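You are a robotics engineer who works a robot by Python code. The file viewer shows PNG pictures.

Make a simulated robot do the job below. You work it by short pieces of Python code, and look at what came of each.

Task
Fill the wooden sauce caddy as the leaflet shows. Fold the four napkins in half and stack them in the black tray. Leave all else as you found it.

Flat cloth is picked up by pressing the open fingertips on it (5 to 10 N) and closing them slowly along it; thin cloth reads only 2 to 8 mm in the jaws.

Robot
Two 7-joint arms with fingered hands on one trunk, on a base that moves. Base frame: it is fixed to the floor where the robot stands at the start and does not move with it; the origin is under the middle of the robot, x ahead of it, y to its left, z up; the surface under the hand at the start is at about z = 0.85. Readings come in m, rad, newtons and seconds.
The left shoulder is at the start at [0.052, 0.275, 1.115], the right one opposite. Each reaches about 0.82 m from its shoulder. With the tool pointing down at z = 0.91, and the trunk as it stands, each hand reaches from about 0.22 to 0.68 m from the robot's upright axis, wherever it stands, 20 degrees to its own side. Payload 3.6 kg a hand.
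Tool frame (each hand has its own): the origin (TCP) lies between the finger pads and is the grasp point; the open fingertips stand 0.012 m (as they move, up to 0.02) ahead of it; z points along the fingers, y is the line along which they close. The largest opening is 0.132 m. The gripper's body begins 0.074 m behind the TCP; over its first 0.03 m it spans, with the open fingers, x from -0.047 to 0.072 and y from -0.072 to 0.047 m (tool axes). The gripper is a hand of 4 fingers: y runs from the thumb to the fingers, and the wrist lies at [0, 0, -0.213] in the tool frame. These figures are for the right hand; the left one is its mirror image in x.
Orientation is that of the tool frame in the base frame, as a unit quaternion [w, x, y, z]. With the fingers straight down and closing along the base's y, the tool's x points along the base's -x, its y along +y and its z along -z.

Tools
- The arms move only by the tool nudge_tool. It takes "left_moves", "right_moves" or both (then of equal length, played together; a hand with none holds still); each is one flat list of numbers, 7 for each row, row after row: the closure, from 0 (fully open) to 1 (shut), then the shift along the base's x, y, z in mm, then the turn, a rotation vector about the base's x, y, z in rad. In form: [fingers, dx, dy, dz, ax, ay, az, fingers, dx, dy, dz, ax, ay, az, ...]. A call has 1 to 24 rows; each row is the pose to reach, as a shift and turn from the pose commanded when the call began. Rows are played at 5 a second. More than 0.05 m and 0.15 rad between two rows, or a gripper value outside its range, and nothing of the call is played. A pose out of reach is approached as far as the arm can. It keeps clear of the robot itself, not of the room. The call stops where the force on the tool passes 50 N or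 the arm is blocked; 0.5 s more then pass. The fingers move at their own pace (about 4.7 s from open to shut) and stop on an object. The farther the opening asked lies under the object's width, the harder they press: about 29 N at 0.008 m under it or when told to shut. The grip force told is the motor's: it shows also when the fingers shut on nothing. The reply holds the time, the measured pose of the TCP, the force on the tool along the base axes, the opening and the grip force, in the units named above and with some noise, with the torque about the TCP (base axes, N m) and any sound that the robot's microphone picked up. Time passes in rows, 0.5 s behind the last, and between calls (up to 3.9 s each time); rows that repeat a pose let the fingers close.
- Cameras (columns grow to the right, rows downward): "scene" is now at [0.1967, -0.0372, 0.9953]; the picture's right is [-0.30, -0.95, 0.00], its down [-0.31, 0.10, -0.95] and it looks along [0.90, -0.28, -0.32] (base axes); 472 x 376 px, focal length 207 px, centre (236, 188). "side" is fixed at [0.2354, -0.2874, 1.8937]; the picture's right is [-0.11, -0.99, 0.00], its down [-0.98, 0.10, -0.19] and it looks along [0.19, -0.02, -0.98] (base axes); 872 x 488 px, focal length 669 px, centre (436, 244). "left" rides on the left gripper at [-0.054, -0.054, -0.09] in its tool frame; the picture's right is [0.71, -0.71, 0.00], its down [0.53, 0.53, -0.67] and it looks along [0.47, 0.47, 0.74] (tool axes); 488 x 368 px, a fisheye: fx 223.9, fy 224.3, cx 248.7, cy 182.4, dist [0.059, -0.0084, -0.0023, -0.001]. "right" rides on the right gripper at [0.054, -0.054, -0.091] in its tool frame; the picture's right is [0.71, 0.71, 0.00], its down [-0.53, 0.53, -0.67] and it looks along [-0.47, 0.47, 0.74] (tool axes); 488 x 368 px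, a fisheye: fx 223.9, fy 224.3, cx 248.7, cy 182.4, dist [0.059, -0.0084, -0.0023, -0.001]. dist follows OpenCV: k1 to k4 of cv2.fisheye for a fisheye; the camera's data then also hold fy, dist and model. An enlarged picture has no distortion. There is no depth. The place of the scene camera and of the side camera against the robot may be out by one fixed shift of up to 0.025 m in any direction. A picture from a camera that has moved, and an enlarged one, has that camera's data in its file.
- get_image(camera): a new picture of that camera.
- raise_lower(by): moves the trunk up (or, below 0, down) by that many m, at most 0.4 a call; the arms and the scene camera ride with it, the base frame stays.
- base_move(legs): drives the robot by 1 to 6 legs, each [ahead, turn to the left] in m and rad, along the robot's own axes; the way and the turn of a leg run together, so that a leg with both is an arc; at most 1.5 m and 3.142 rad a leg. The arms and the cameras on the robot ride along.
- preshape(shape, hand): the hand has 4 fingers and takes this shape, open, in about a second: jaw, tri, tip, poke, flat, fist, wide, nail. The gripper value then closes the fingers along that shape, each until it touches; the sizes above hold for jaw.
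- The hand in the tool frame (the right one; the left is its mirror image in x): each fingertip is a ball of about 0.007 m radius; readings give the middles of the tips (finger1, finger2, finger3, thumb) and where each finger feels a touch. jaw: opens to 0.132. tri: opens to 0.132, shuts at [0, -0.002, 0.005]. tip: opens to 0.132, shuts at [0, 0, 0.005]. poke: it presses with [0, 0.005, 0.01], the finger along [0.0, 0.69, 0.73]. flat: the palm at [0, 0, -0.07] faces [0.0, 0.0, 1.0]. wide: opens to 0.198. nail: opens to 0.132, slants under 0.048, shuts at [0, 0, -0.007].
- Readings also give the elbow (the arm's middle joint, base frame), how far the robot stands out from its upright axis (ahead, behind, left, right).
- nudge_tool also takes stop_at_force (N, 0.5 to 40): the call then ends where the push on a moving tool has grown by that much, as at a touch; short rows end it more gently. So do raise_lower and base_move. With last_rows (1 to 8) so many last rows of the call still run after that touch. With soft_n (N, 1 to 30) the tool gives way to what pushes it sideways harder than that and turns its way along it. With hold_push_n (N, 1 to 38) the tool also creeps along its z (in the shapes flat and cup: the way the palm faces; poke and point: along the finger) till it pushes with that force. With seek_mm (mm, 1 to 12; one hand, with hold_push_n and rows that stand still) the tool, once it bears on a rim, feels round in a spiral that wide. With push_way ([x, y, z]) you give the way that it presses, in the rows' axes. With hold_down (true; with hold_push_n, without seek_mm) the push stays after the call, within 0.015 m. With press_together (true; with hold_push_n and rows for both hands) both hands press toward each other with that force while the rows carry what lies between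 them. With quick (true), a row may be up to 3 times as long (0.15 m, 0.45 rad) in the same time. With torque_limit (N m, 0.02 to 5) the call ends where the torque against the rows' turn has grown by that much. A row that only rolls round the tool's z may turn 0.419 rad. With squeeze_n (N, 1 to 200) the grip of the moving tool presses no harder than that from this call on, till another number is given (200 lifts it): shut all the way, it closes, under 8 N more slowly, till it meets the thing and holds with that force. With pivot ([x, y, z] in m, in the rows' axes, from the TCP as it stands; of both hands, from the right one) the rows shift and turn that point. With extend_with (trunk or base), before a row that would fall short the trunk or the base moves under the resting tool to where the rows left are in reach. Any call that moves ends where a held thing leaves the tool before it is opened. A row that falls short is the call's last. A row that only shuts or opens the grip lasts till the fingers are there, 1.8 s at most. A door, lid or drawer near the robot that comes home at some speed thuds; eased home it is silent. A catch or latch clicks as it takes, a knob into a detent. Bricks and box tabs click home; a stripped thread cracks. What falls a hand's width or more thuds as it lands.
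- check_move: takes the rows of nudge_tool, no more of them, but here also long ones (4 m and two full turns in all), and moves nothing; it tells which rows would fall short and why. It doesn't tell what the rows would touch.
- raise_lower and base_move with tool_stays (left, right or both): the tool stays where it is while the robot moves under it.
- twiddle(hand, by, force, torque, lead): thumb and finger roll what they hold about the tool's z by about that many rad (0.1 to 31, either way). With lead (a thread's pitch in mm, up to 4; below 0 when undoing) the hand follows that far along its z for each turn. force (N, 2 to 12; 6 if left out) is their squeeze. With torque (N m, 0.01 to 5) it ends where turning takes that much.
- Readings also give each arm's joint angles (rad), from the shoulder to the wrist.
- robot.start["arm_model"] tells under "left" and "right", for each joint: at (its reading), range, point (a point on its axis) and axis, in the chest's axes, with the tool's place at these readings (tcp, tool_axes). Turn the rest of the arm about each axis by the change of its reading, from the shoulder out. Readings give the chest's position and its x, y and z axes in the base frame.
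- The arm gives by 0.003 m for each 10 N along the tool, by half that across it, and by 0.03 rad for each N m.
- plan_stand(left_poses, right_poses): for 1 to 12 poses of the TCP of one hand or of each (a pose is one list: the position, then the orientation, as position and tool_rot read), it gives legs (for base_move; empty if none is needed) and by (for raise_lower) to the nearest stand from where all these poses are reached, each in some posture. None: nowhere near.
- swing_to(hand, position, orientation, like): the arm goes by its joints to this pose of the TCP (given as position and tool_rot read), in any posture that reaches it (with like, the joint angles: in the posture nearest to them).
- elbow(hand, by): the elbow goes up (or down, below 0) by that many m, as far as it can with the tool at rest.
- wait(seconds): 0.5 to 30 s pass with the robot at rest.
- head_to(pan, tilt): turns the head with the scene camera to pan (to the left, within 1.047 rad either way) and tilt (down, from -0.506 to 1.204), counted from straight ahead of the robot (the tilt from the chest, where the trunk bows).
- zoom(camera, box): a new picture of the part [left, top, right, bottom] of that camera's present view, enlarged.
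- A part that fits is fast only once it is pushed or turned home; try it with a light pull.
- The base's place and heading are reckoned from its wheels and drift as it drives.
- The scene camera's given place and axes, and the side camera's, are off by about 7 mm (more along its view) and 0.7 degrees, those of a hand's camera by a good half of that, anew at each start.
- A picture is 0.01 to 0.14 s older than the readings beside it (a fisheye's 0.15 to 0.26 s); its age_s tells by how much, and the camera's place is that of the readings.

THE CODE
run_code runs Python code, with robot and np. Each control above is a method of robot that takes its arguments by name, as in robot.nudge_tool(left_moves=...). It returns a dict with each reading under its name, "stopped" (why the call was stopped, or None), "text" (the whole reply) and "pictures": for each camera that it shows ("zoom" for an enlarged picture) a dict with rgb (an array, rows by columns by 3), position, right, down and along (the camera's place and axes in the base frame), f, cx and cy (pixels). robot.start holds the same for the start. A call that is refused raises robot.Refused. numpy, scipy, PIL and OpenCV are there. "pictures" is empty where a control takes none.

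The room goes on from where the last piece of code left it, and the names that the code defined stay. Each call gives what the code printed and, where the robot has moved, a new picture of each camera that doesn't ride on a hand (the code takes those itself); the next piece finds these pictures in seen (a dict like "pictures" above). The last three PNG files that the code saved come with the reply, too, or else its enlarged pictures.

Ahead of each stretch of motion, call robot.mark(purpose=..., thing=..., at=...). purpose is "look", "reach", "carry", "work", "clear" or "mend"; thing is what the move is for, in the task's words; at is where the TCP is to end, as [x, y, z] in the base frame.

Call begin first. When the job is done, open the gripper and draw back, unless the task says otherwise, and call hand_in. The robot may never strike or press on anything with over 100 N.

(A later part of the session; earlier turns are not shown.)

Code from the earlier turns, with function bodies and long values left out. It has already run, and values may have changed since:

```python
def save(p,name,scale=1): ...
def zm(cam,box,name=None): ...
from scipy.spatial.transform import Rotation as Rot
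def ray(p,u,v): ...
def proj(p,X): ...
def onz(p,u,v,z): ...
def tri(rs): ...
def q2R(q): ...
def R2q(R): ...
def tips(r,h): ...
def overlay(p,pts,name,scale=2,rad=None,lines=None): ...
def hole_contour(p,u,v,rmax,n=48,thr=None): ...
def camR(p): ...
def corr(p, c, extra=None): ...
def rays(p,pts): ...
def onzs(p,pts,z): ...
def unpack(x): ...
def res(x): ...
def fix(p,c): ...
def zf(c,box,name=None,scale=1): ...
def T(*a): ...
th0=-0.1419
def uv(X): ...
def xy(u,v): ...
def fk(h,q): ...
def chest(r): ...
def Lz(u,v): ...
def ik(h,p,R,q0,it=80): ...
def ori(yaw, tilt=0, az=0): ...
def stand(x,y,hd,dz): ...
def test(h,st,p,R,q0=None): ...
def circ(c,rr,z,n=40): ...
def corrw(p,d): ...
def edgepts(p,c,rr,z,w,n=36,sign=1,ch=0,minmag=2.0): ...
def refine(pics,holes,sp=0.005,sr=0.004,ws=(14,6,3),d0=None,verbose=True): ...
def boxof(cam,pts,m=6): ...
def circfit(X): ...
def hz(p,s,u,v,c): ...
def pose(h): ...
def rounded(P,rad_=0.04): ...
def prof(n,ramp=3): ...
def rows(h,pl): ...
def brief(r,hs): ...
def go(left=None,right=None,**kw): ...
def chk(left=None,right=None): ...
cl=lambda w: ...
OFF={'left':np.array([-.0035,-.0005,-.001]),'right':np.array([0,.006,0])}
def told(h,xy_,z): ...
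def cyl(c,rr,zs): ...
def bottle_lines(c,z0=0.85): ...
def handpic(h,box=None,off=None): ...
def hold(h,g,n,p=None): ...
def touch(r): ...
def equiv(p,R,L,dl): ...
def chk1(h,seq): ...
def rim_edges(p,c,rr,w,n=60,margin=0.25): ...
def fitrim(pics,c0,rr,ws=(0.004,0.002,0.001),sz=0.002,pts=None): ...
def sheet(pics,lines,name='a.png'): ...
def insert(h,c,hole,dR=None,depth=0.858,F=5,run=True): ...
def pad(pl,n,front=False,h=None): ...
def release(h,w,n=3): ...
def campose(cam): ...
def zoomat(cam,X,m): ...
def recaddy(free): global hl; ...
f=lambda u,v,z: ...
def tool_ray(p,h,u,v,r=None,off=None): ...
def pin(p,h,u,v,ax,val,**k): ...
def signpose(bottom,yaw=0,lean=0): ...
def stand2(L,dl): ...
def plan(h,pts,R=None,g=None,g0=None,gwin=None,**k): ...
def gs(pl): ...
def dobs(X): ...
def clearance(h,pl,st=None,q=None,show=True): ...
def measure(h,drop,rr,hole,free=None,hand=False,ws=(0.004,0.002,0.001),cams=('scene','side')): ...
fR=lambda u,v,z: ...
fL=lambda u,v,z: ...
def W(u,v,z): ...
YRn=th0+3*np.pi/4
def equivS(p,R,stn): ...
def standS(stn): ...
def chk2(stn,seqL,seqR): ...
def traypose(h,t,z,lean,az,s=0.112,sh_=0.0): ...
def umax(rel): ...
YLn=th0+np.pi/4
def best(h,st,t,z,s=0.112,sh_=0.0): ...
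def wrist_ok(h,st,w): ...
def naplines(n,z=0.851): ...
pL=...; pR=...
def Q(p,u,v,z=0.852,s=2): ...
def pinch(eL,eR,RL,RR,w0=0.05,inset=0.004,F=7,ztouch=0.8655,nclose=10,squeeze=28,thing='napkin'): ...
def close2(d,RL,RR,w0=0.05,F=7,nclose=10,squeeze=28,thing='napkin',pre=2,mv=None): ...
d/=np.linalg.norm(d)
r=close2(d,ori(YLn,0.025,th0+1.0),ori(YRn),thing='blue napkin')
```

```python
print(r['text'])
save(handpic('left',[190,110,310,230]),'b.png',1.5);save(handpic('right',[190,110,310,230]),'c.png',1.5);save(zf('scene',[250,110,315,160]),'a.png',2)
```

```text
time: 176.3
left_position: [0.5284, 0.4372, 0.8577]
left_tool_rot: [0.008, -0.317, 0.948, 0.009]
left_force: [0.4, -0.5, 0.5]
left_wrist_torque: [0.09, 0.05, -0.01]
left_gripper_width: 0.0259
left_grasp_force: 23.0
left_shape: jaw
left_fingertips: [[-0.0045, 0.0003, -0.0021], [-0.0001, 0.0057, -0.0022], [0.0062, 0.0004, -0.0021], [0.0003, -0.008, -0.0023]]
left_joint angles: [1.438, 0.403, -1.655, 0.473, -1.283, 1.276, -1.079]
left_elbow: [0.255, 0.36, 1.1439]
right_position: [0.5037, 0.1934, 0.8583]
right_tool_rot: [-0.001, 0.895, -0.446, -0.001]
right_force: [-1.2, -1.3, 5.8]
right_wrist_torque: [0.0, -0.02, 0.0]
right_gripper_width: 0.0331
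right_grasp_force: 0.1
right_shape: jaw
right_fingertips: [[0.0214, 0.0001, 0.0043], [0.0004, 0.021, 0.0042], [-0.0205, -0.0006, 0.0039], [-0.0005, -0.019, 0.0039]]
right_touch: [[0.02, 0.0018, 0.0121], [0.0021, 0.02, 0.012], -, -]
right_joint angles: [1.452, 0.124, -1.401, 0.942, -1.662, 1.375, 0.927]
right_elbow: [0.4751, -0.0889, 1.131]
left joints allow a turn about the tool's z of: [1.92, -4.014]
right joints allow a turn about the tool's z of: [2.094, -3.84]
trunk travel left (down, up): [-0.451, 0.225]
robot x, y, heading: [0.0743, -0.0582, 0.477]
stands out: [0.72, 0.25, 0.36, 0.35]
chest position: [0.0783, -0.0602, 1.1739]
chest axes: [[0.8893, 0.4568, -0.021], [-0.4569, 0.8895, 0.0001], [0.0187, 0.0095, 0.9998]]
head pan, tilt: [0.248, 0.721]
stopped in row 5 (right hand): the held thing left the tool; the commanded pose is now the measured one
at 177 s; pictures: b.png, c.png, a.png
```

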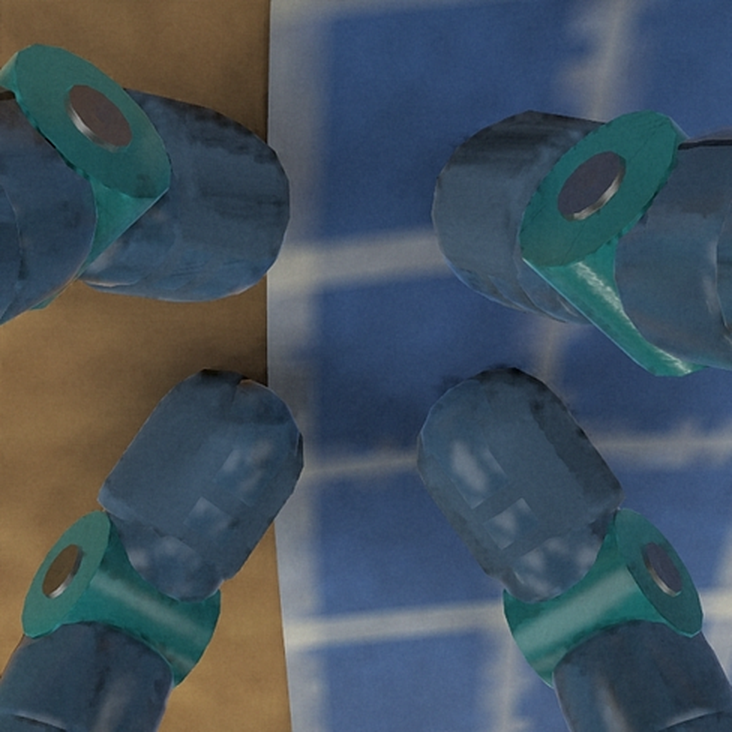

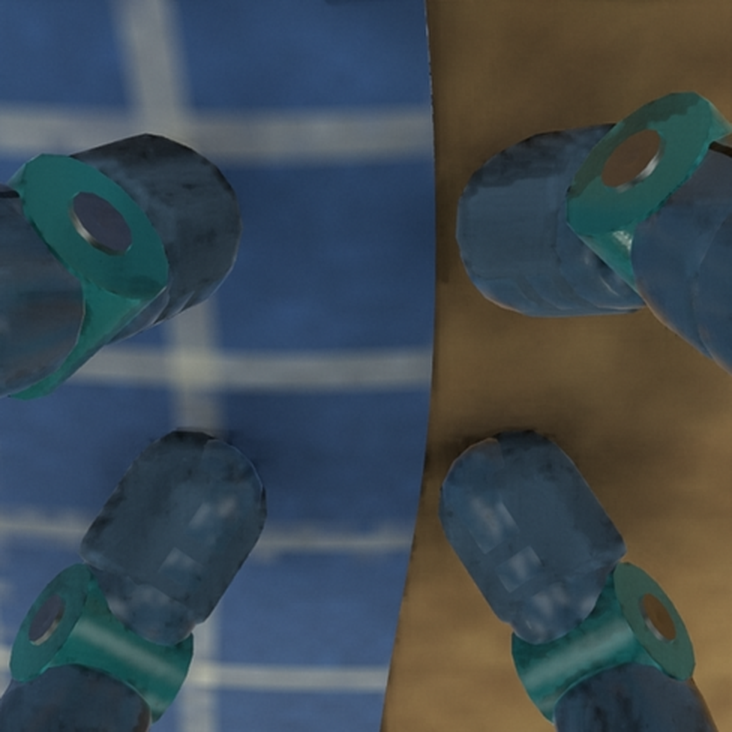

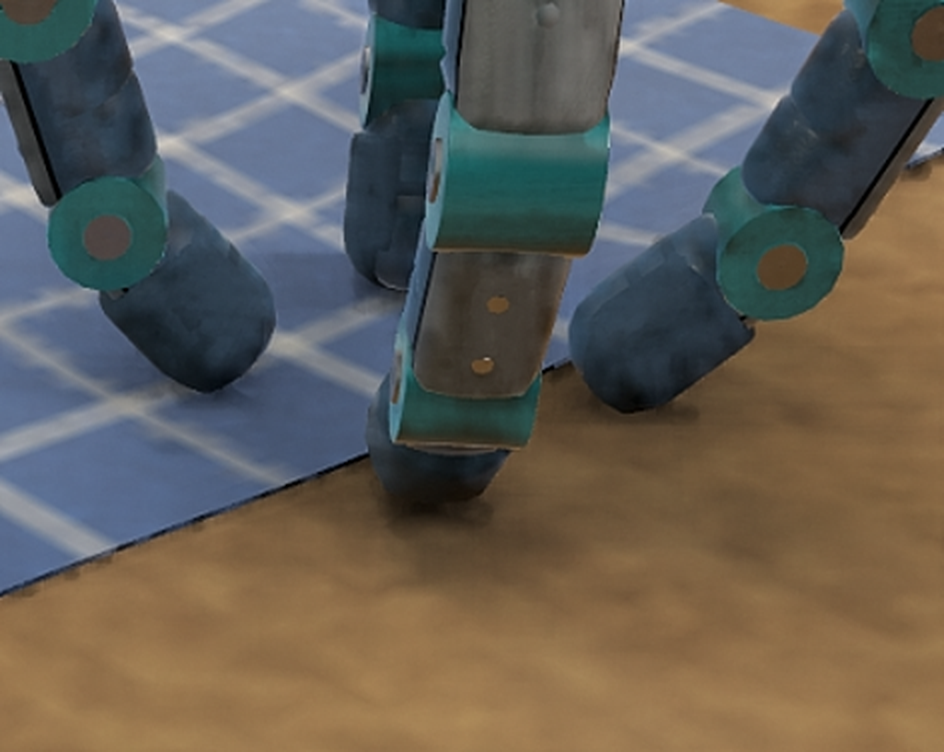

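```python
eL=(0.463,0.5127);eR=(0.467,0.2561); w0=0.056; inset=0.034
RLn=ori(YLn,0.005,th0+1.0); RRn=ori(YRn)
aL=W(*eL,0.863)-d*inset-OFF['left']; aR=W(*eR,0.8625)+d*inset-OFF['right']
pL0,_=pose('left');pR0,_=pose('right')
pl=plan('left',[pL0+[0,0,0.016],aL+[0,0,0.012],aL],RLn,cl(w0),n=6,ramp=1,rad_=0.01); pr=plan('right',[pR0+[0,0,0.016],aR+[0,0,0.012],aR],RRn,cl(w0),n=6,ramp=1,rad_=0.01)
okk=chk(pl+[(0,aL-d*0.01-[0,0,.007],RLn)],pr+[(0,aR+d*0.01-[0,0,.007],RRn)])
if okk:
    robot.mark(purpose='mend',thing='blue napkin',at=list(aR))
    r=go(pl,pr)
    r=go(hold('left',cl(w0),4),hold('right',cl(w0),4),hold_push_n=9);touch(r);print(r['left_wrist_torque'],r['right_wrist_torque'])
    save(handpic('left',[150,70,350,270]),'b.png',1.5);save(handpic('right',[150,70,350,270]),'c.png',1.5);save(zf('scene',[120,50,350,190]),'a.png',2)
```

```text
right hand would fall short: row 7 (row 7: the arm would meet the robot's body; short by 0.005 m and 0.0 rad; the last pose is in reach with the trunk moved by -0.05 m; with extend_with the robot looks for a place from which the rows are in reach)
at 177 s; pictures: scene, side
```

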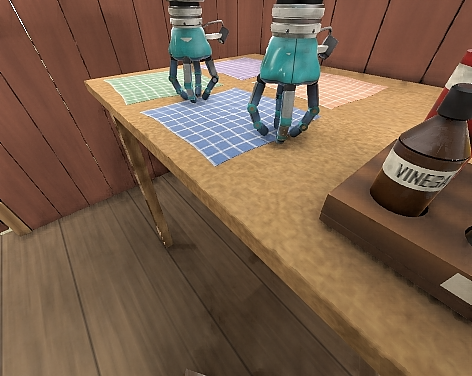

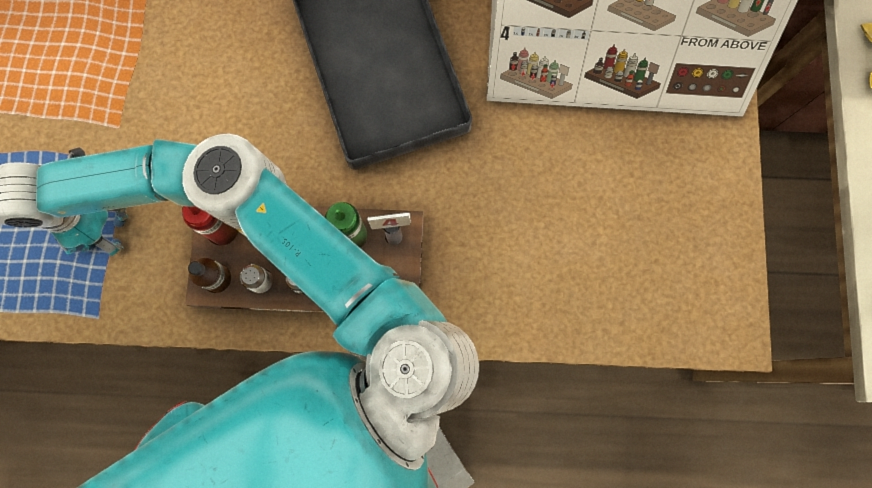

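```python
aR=W(*eR,0.8625)+d*0.032-OFF['right']
pr=plan('right',[pR0+[0,0,0.016],aR+[0,0,0.012],aR],RRn,cl(w0),n=6,ramp=1,rad_=0.01)
okk=chk(pl+[(0,aL-d*0.02-[0,0,.008],RLn)],pr+[(0,aR-[0,0,.008],RRn)])
if okk:
    robot.mark(purpose='mend',thing='blue napkin',at=list(aR))
    r=go(pl,pr)
    r=go(hold('left',cl(w0),4),hold('right',cl(w0),4),hold_push_n=9);touch(r);print(r['left_wrist_torque'],r['right_wrist_torque'])
    save(handpic('left',[150,70,350,270]),'b.png',1.5);save(handpic('right',[150,70,350,270]),'c.png',1.5);save(zf('scene',[120,50,350,190]),'a.png',2)
```

```text
every row is in reach
left t 178.5 pos [0.529, 0.4115, 0.8627] zdir [ 0.001  0.004 -1.   ] yaw 0.647 F [0.2, -0.4, 0.3] w 0.0558 grip 0.1 q [1.461, 0.436, -1.656, 0.613, -1.288, 1.272, -0.974]
right t 178.5 pos [0.5065, 0.2196, 0.8603] zdir [ 0.  0. -1.] yaw 2.217 F [-0.5, -0.4, 3.1] w 0.056 grip 0.0 q [1.487, -0.012, -1.386, 0.689, -1.637, 1.381, 0.808]
left joints allow a turn about the tool's z of: [1.92, -4.014]
right joints allow a turn about the tool's z of: [2.094, -3.665]
left t 179.7 pos [0.529, 0.4111, 0.8608] zdir [ 0.001  0.004 -1.   ] yaw 0.645 F [0.0, 0.8, 9.3] w 0.0573 grip 0.0 q [1.456, 0.424, -1.655, 0.588, -1.288, 1.274, -0.986]
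right t 179.7 pos [0.5062, 0.2195, 0.8599] zdir [ 0.003 -0.004 -1.   ] yaw 2.219 F [0.9, 1.0, 8.6] w 0.0562 grip 0.1 q [1.487, -0.021, -1.388, 0.672, -1.637, 1.381, 0.799]
left joints allow a turn about the tool's z of: [1.92, -4.014]
right joints allow a turn about the tool's z of: [2.094, -3.665]
['left_fingertips: [[-0.0338, 0.0003, 0.005], [0.0003, 0.0353, 0.0061], [0.0348, 0.0, 0.0043], [-0.0001, -0.0334, 0.0052]]', 'right_fingertips: [[0.0359, 0.0001, 0.0048], [-0.0001, 0.0349, 0.0048], [-0.0349, 0.0009, 0.0041], [0.0001, -0.0352, 0.005]]']
[0.11, 0.22, -0.06] [-0.19, -0.03, 0.04]
at 180 s; pictures: scene, side, b.png, c.png, a.png
```

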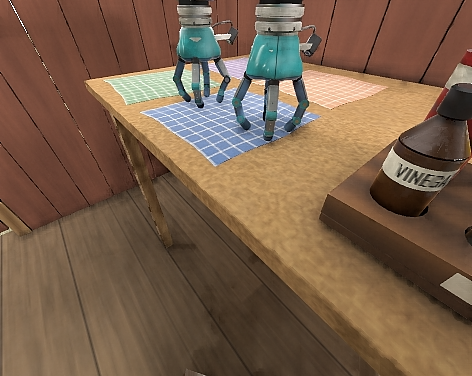

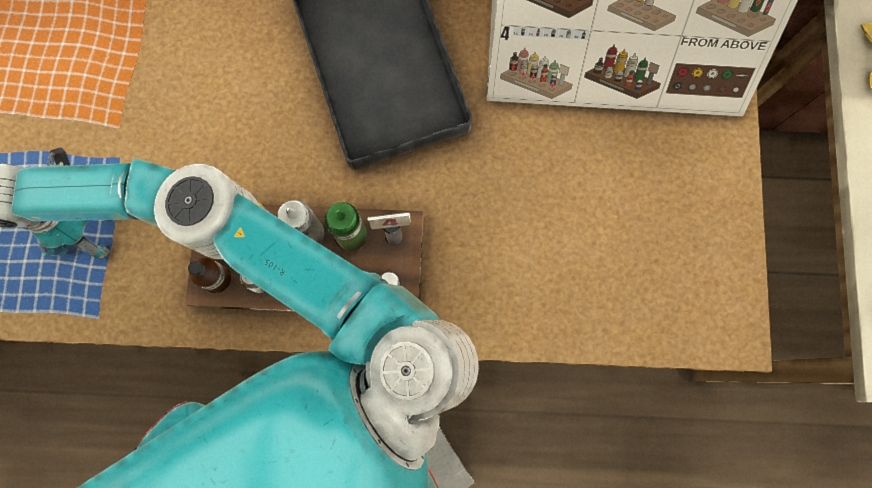

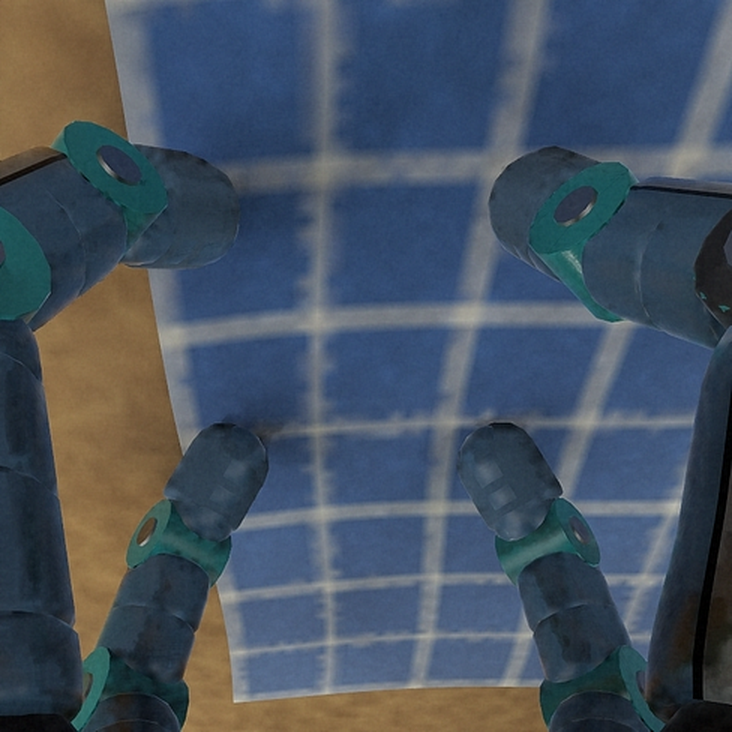

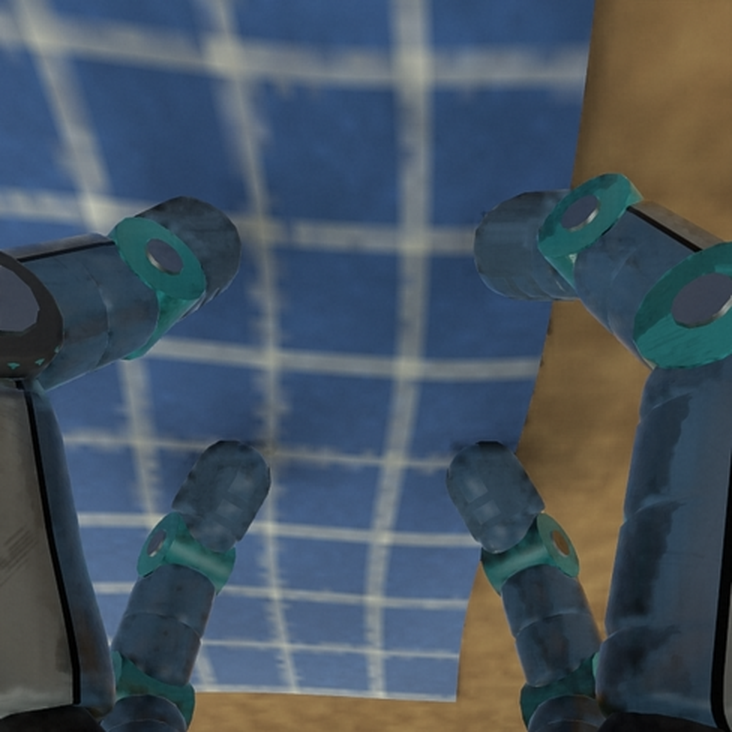

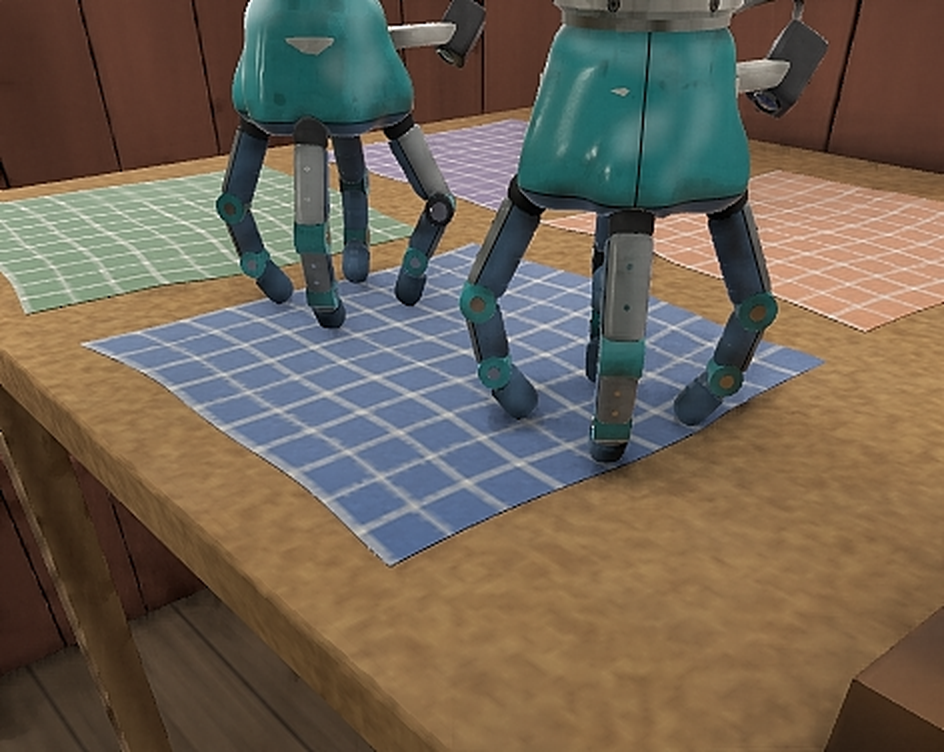

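```python
pL0,RL0=pose('left');pR0,RR0=pose('right')
RL1=Rot.from_rotvec([0.002,0.014,0])*RL0; RR1=Rot.from_rotvec([-0.012,-0.002,0])*RR0
pl=[(cl(w0),pL0,RL1)]*3; pr=[(cl(w0),pR0+[0,-0.001,0],RR1)]*3
if chk(pl,pr):
    r=go(pl,pr,hold_push_n=9);touch(r);print(r['left_wrist_torque'],r['right_wrist_torque'])
```

```text
every row is in reach
left t 180.6 pos [0.5291, 0.4111, 0.8612] zdir [-0.013  0.008 -1.   ] yaw 0.643 F [0.7, -0.3, 10.0] w 0.0563 grip 0.0 q [1.457, 0.4, -1.655, 0.545, -1.285, 1.295, -1.007]
right t 180.6 pos [0.5064, 0.2191, 0.8598] zdir [ 0.002 -0.014 -1.   ] yaw 2.219 F [0.5, 2.0, 8.0] w 0.0562 grip 0.1 q [1.491, -0.033, -1.388, 0.646, -1.634, 1.389, 0.787]
left joints allow a turn about the tool's z of: [1.92, -4.014]
right joints allow a turn about the tool's z of: [2.094, -3.665]
['left_fingertips: [[-0.0348, 0.0007, 0.0054], [-0.0003, 0.0351, 0.0055], [0.0348, 0.0, 0.0043], [-0.0001, -0.0334, 0.0052]]', 'right_fingertips: [[0.0359, 0.0001, 0.0048], [-0.0001, 0.0349, 0.0048], [-0.0349, 0.0009, 0.0041], [0.0001, -0.0352, 0.005]]']
[0.09, 0.08, 0.01] [-0.02, 0.02, -0.01]
at 181 s; pictures: scene, side
```

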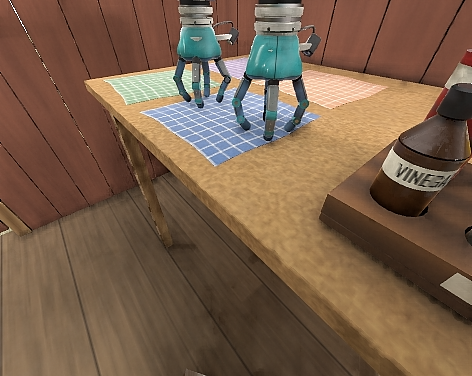

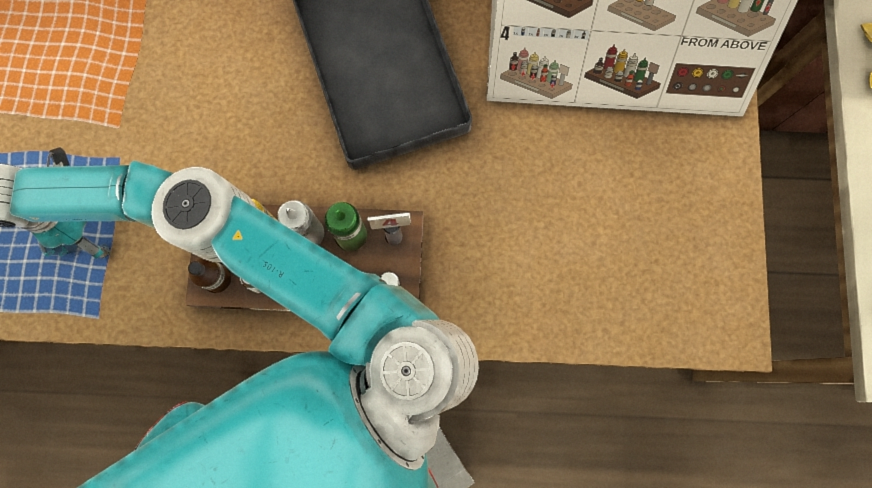

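```python
pL0,RL0=pose('left');pR0,RR0=pose('right')
ws_=np.linspace(w0,0.028,8)[1:]
pl=[(cl(w),pL0-d*(w0-w)*0.35,RL0) for w in ws_]; pr=[(cl(w),pR0,RR0) for w in ws_]
robot.mark(purpose='work',thing='blue napkin',at=list(pR0))
r=go(pl,pr,hold_push_n=9);touch(r);print(r['left_wrist_torque'],r['right_wrist_torque'])
save(handpic('left',[150,70,350,270]),'b.png',1.5);save(handpic('right',[150,70,350,270]),'c.png',1.5);save(zf('scene',[120,50,350,190]),'a.png',2)
```

```text
left t 182.7 pos [0.5287, 0.4028, 0.8599] zdir [-0.011  0.007 -1.   ] yaw 0.647 F [-1.7, 1.7, 8.2] w 0.0277 grip 0.0 q [1.459, 0.412, -1.66, 0.595, -1.292, 1.281, -0.963]
right t 182.7 pos [0.5054, 0.2184, 0.8584] zdir [ 0.003 -0.013 -1.   ] yaw 2.219 F [-2.2, -3.2, 11.8] w 0.0259 grip 0.0 q [1.487, -0.035, -1.391, 0.646, -1.634, 1.388, 0.787]
STOPPED stopped in row 7 (right hand): the held thing left the tool; the commanded pose is now the measured one
left joints allow a turn about the tool's z of: [1.92, -4.014]
right joints allow a turn about the tool's z of: [2.094, -3.665]
stopped in row 7 (right hand): the held thing left the tool; the commanded pose is now the measured one
['left_fingertips: [[-0.0181, 0.0005, 0.0037], [0.0007, 0.0188, 0.0042], [0.0164, 0.0001, 0.0038], [0.0006, -0.0187, 0.0039]]', 'right_fingertips: [[0.017, 0.0, 0.0037], [0.0004, 0.0162, 0.0037], [-0.0164, -0.0002, 0.0033], [-0.0002, -0.0164, 0.0039]]']
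[0.01, -0.06, -0.02] [0.05, -0.06, -0.01]
at 183 s; pictures: scene, side, b.png, c.png, a.png
```

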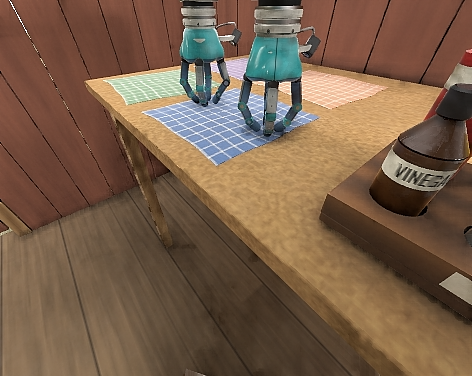

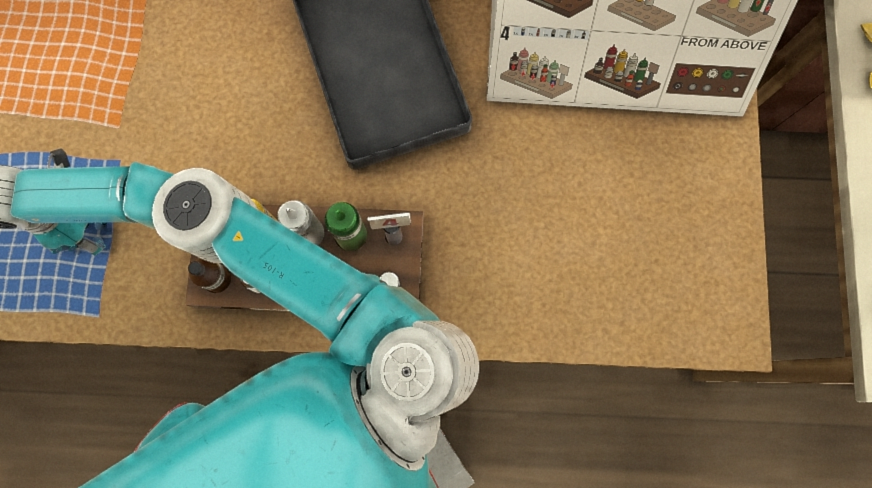

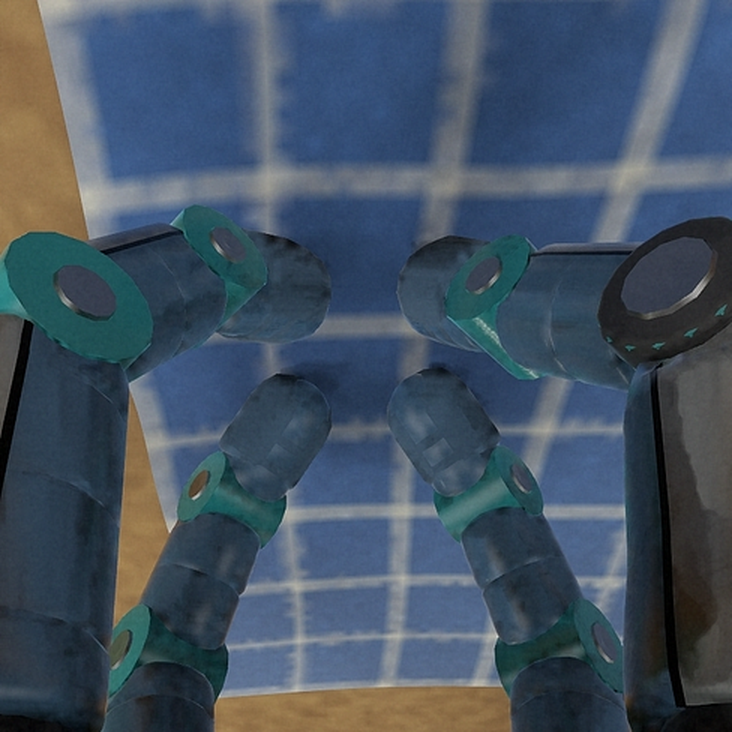

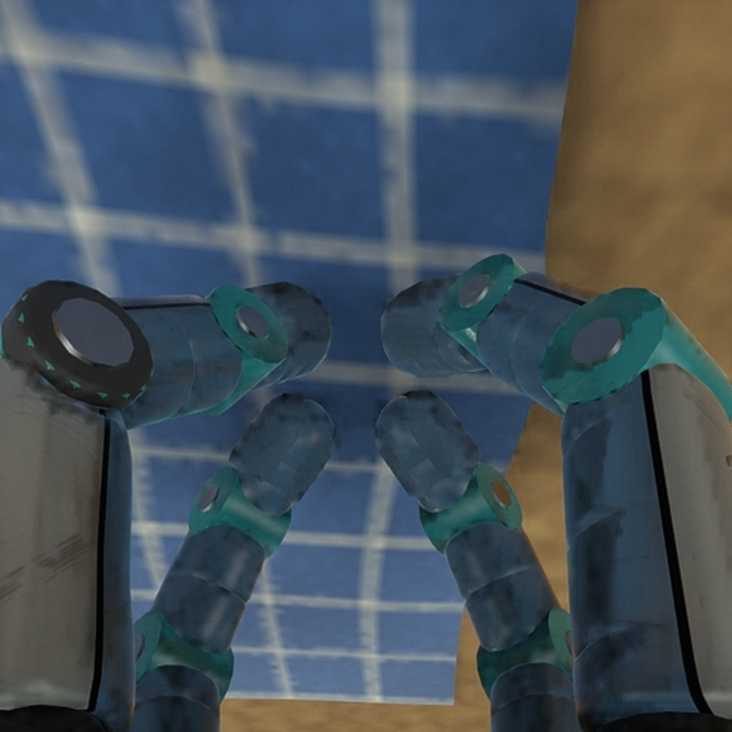

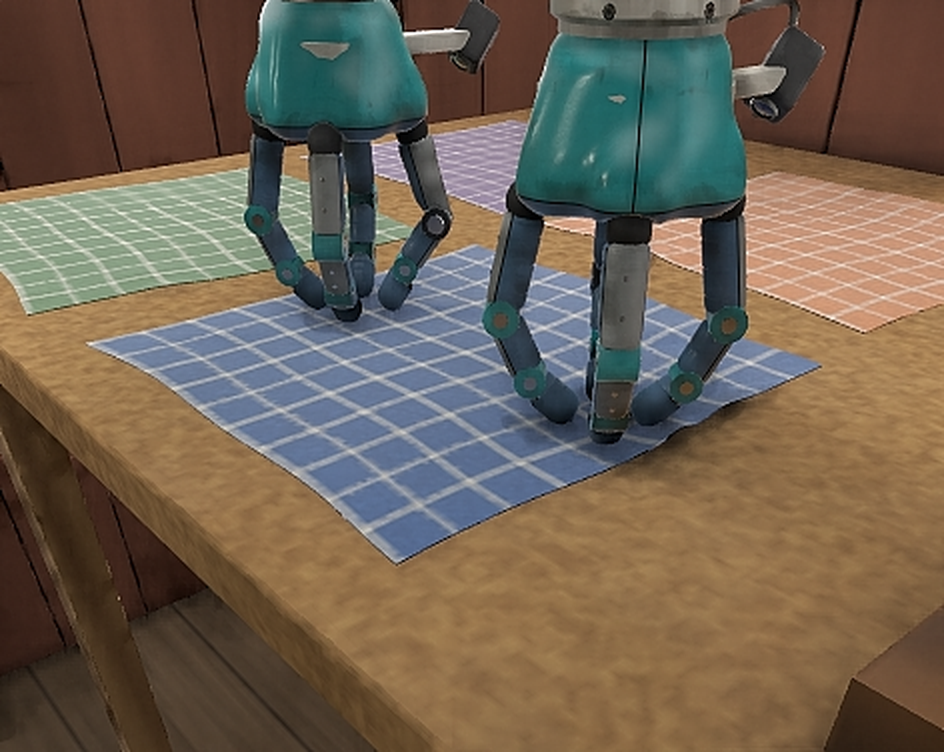

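```python
pL0,RL0=pose('left');pR0,RR0=pose('right')
ws_=list(np.linspace(0.026,0.0,8)[1:])+[0,0]
pl=[(cl(w),pL0,RL0) for w in ws_]; pr=[(cl(w),pR0,RR0) for w in ws_]
r=go(pl,pr,hold_push_n=9);touch(r);print(r['left_wrist_torque'],r['right_wrist_torque'])
save(handpic('left',[150,70,350,270]),'b.png',1.5);save(handpic('right',[150,70,350,270]),'c.png',1.5);save(zf('scene',[120,50,350,190]),'a.png',2)
```

```text
left t 183.9 pos [0.5291, 0.4003, 0.8564] zdir [-0.013  0.006 -1.   ] yaw 0.645 F [0.3, -0.8, 0.5] w 0.0181 grip 17.3 q [1.456, 0.408, -1.66, 0.6, -1.292, 1.278, -0.96]
right t 183.9 pos [0.5062, 0.2185, 0.8587] zdir [-0.001 -0.015 -1.   ] yaw 2.219 F [-2.3, -2.0, 8.9] w 0.0206 grip 0.1 q [1.489, -0.033, -1.389, 0.649, -1.632, 1.389, 0.789]
STOPPED stopped in row 1 (left hand): the held thing left the tool; the commanded pose is now the measured one
left joints allow a turn about the tool's z of: [1.92, -4.014]
right joints allow a turn about the tool's z of: [2.094, -3.665]
stopped in row 1 (left hand): the held thing left the tool; the commanded pose is now the measured one
['left_fingertips: [[-0.0059, 0.0007, -0.0004], [0.0004, 0.0067, -0.0002], [0.0065, 0.0001, 0.001], [-0.0002, -0.0081, 0.0002]]', 'right_fingertips: [[0.0158, -0.0006, 0.0038], [0.0004, 0.0162, 0.0037], [-0.0136, -0.0002, 0.0041], [0.0, -0.0149, 0.0039]]']
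[0.1, 0.01, -0.01] [0.04, -0.04, 0.0]
at 184 s; pictures: scene, side, b.png, c.png, a.png
```

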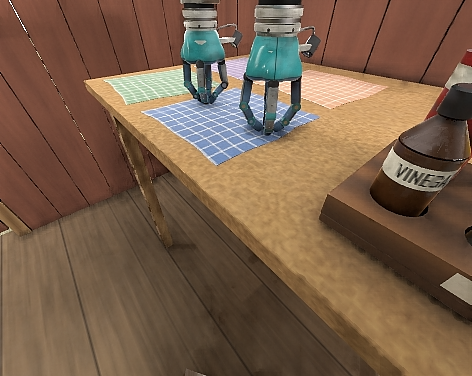

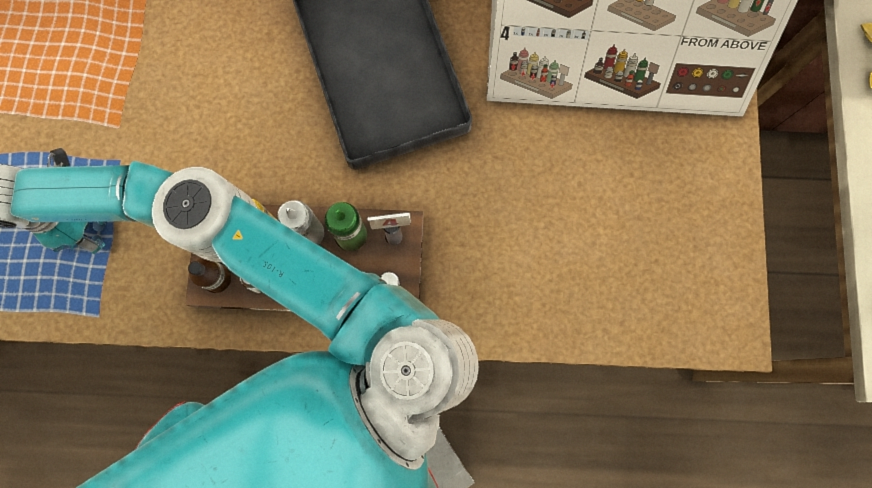

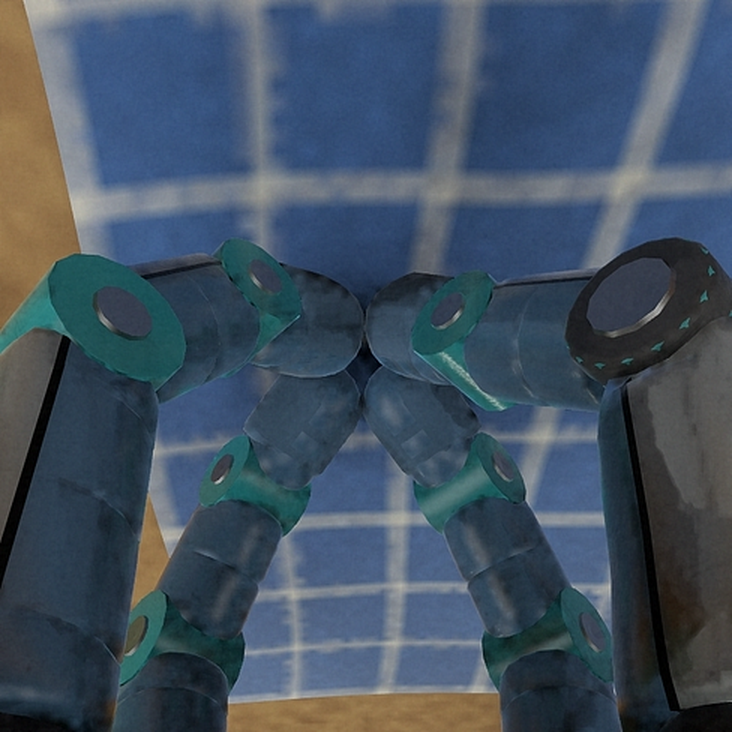

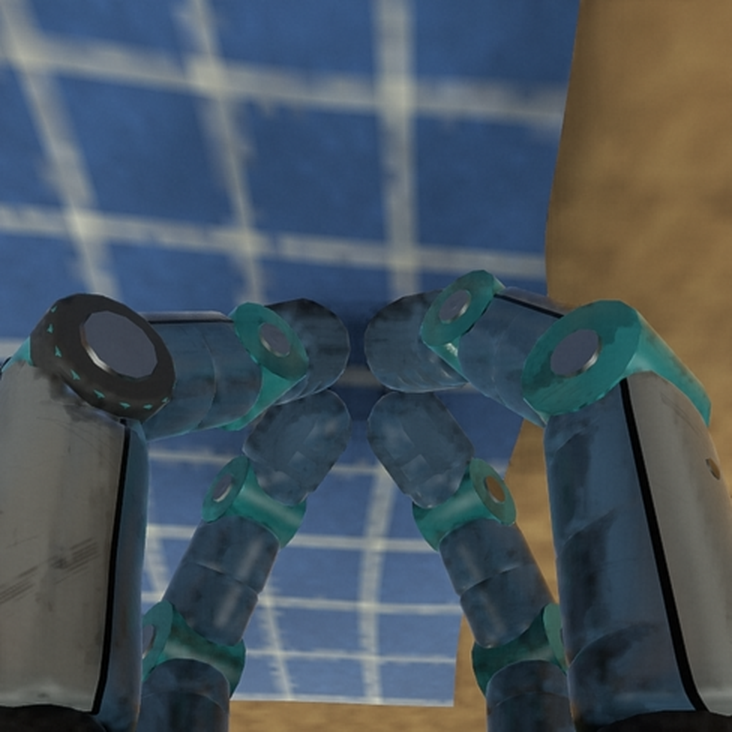

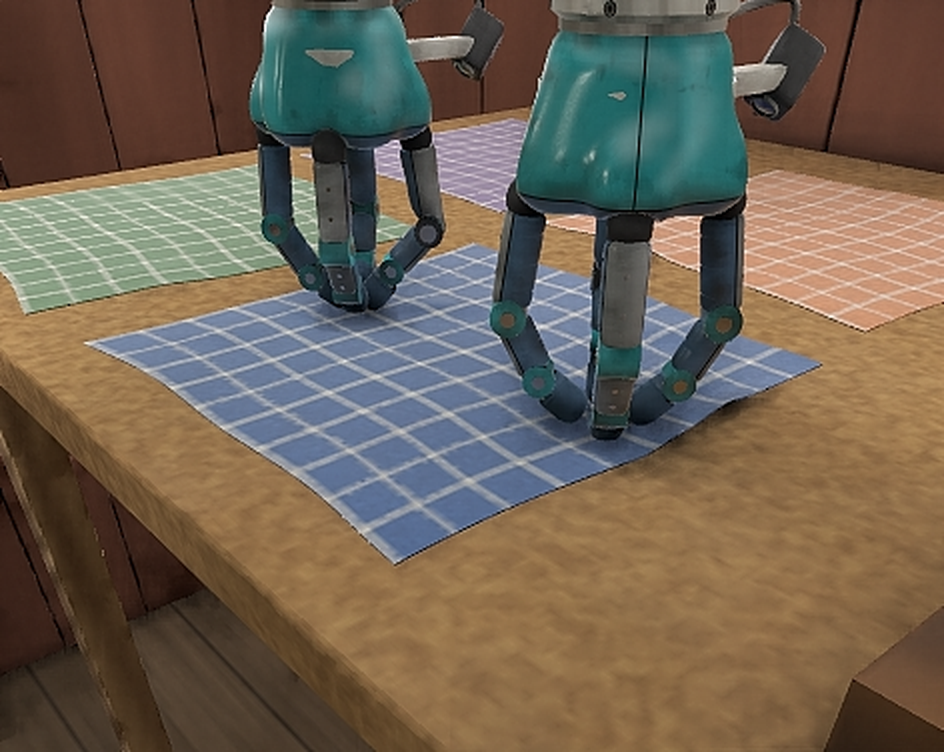

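```python
w0=0.10; hs=(w0/2+0.007)*0.7071; ln=0.06
LV={'left':Rot.from_rotvec([0.002,0.012,0]),'right':Rot.from_rotvec([-0.012,-0.002,0])}
azd=np.arctan2(-d[1],-d[0])
RLn=LV['left']*ori(YLn,ln,azd); RRn=LV['right']*ori(YRn,ln,azd)
eL=(0.463,0.510);eR=(0.467,0.2565)
# both hands bear on their +v pair; that pair stands 0.02 inside the edge
aL=W(*eL,0.861+hs*ln+0.003)-d*(0.02+hs)-OFF['left']; aR=W(*eR,0.860+hs*ln+0.003)+d*(0.02-hs)-OFF['right']
pL0,_=pose('left');pR0,_=pose('right')
pl=plan('left',[pL0+[0,0,0.02],aL+[0,0,0.016]],RLn,cl(w0),n=6,ramp=1,rad_=0.01); pr=plan('right',[pR0+[0,0,0.02],aR+[0,0,0.016]],RRn,cl(w0),n=6,ramp=1,rad_=0.01)
pl+=[pl[-1]]*7+plan('left',[aL],RLn,cl(w0),n=3,ramp=1,start=pl[-1][1:]); pr+=[pr[-1]]*7+plan('right',[aR],RRn,cl(w0),n=3,ramp=1,start=pr[-1][1:])
okk=chk(pl+[(0,aL+d*0.036-[0,0,.010],RLn)],pr+[(0,aR+d*0.036-[0,0,.010],RRn)])
if okk:
    robot.mark(purpose='mend',thing='blue napkin',at=list(aR))
    r=go(pl,pr,squeeze_n=10)
    r=go(hold('left',cl(w0),4),hold('right',cl(w0),4),hold_push_n=8);touch(r);print(r['left_wrist_torque'],r['right_wrist_torque'])
    save(handpic('left',[130,50,370,290]),'b.png',1.5);save(handpic('right',[130,50,370,290]),'c.png',1.5);save(zf('scene',[120,50,350,190]),'a.png',2)
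```

```text
every row is in reach
left t 188.2 pos [0.5247, 0.3831, 0.8651] zdir [-0.021 -0.058 -0.998] yaw 0.646 F [0.0, -0.4, 0.3] w 0.1005 grip 0.1 q [1.464, 0.452, -1.632, 0.693, -1.264, 1.292, -0.925]
right t 188.2 pos [0.5012, 0.1686, 0.8617] zdir [-0.002 -0.066 -0.998] yaw 2.213 F [0.0, 0.1, 1.0] w 0.0995 grip 0.0 q [1.456, 0.173, -1.421, 1.035, -1.642, 1.438, 0.972]
left joints allow a turn about the tool's z of: [2.094, -4.014]
right joints allow a turn about the tool's z of: [2.094, -3.84]
left t 189.2 pos [0.5253, 0.383, 0.8624] zdir [-0.013 -0.049 -0.999] yaw 0.648 F [-2.3, -0.9, 7.6] w 0.1002 grip 0.0 q [1.461, 0.447, -1.635, 0.688, -1.271, 1.281, -0.92]
right t 189.2 pos [0.5012, 0.1683, 0.8613] zdir [-0.005 -0.055 -0.998] yaw 2.209 F [0.8, -0.5, 7.5] w 0.1002 grip 0.0 q [1.45, 0.178, -1.419, 1.037, -1.644, 1.428, 0.97]
left joints allow a turn about the tool's z of: [2.094, -4.014]
right joints allow a turn about the tool's z of: [2.094, -3.84]
['left_fingertips: [[-0.0568, -0.0005, 0.0051], [-0.0003, 0.0569, 0.006], [0.0568, 0.0002, 0.0047], [0.0006, -0.0568, 0.0049]]', 'right_fingertips: [[0.0561, -0.0001, 0.0053], [-0.0001, 0.0572, 0.0053], [-0.0572, -0.0003, 0.0052], [0.0002, -0.0568, 0.0049]]']
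[0.33, -0.16, 0.12] [0.36, 0.23, -0.02]
at 189 s; pictures: scene, side, b.png, c.png, a.png
```

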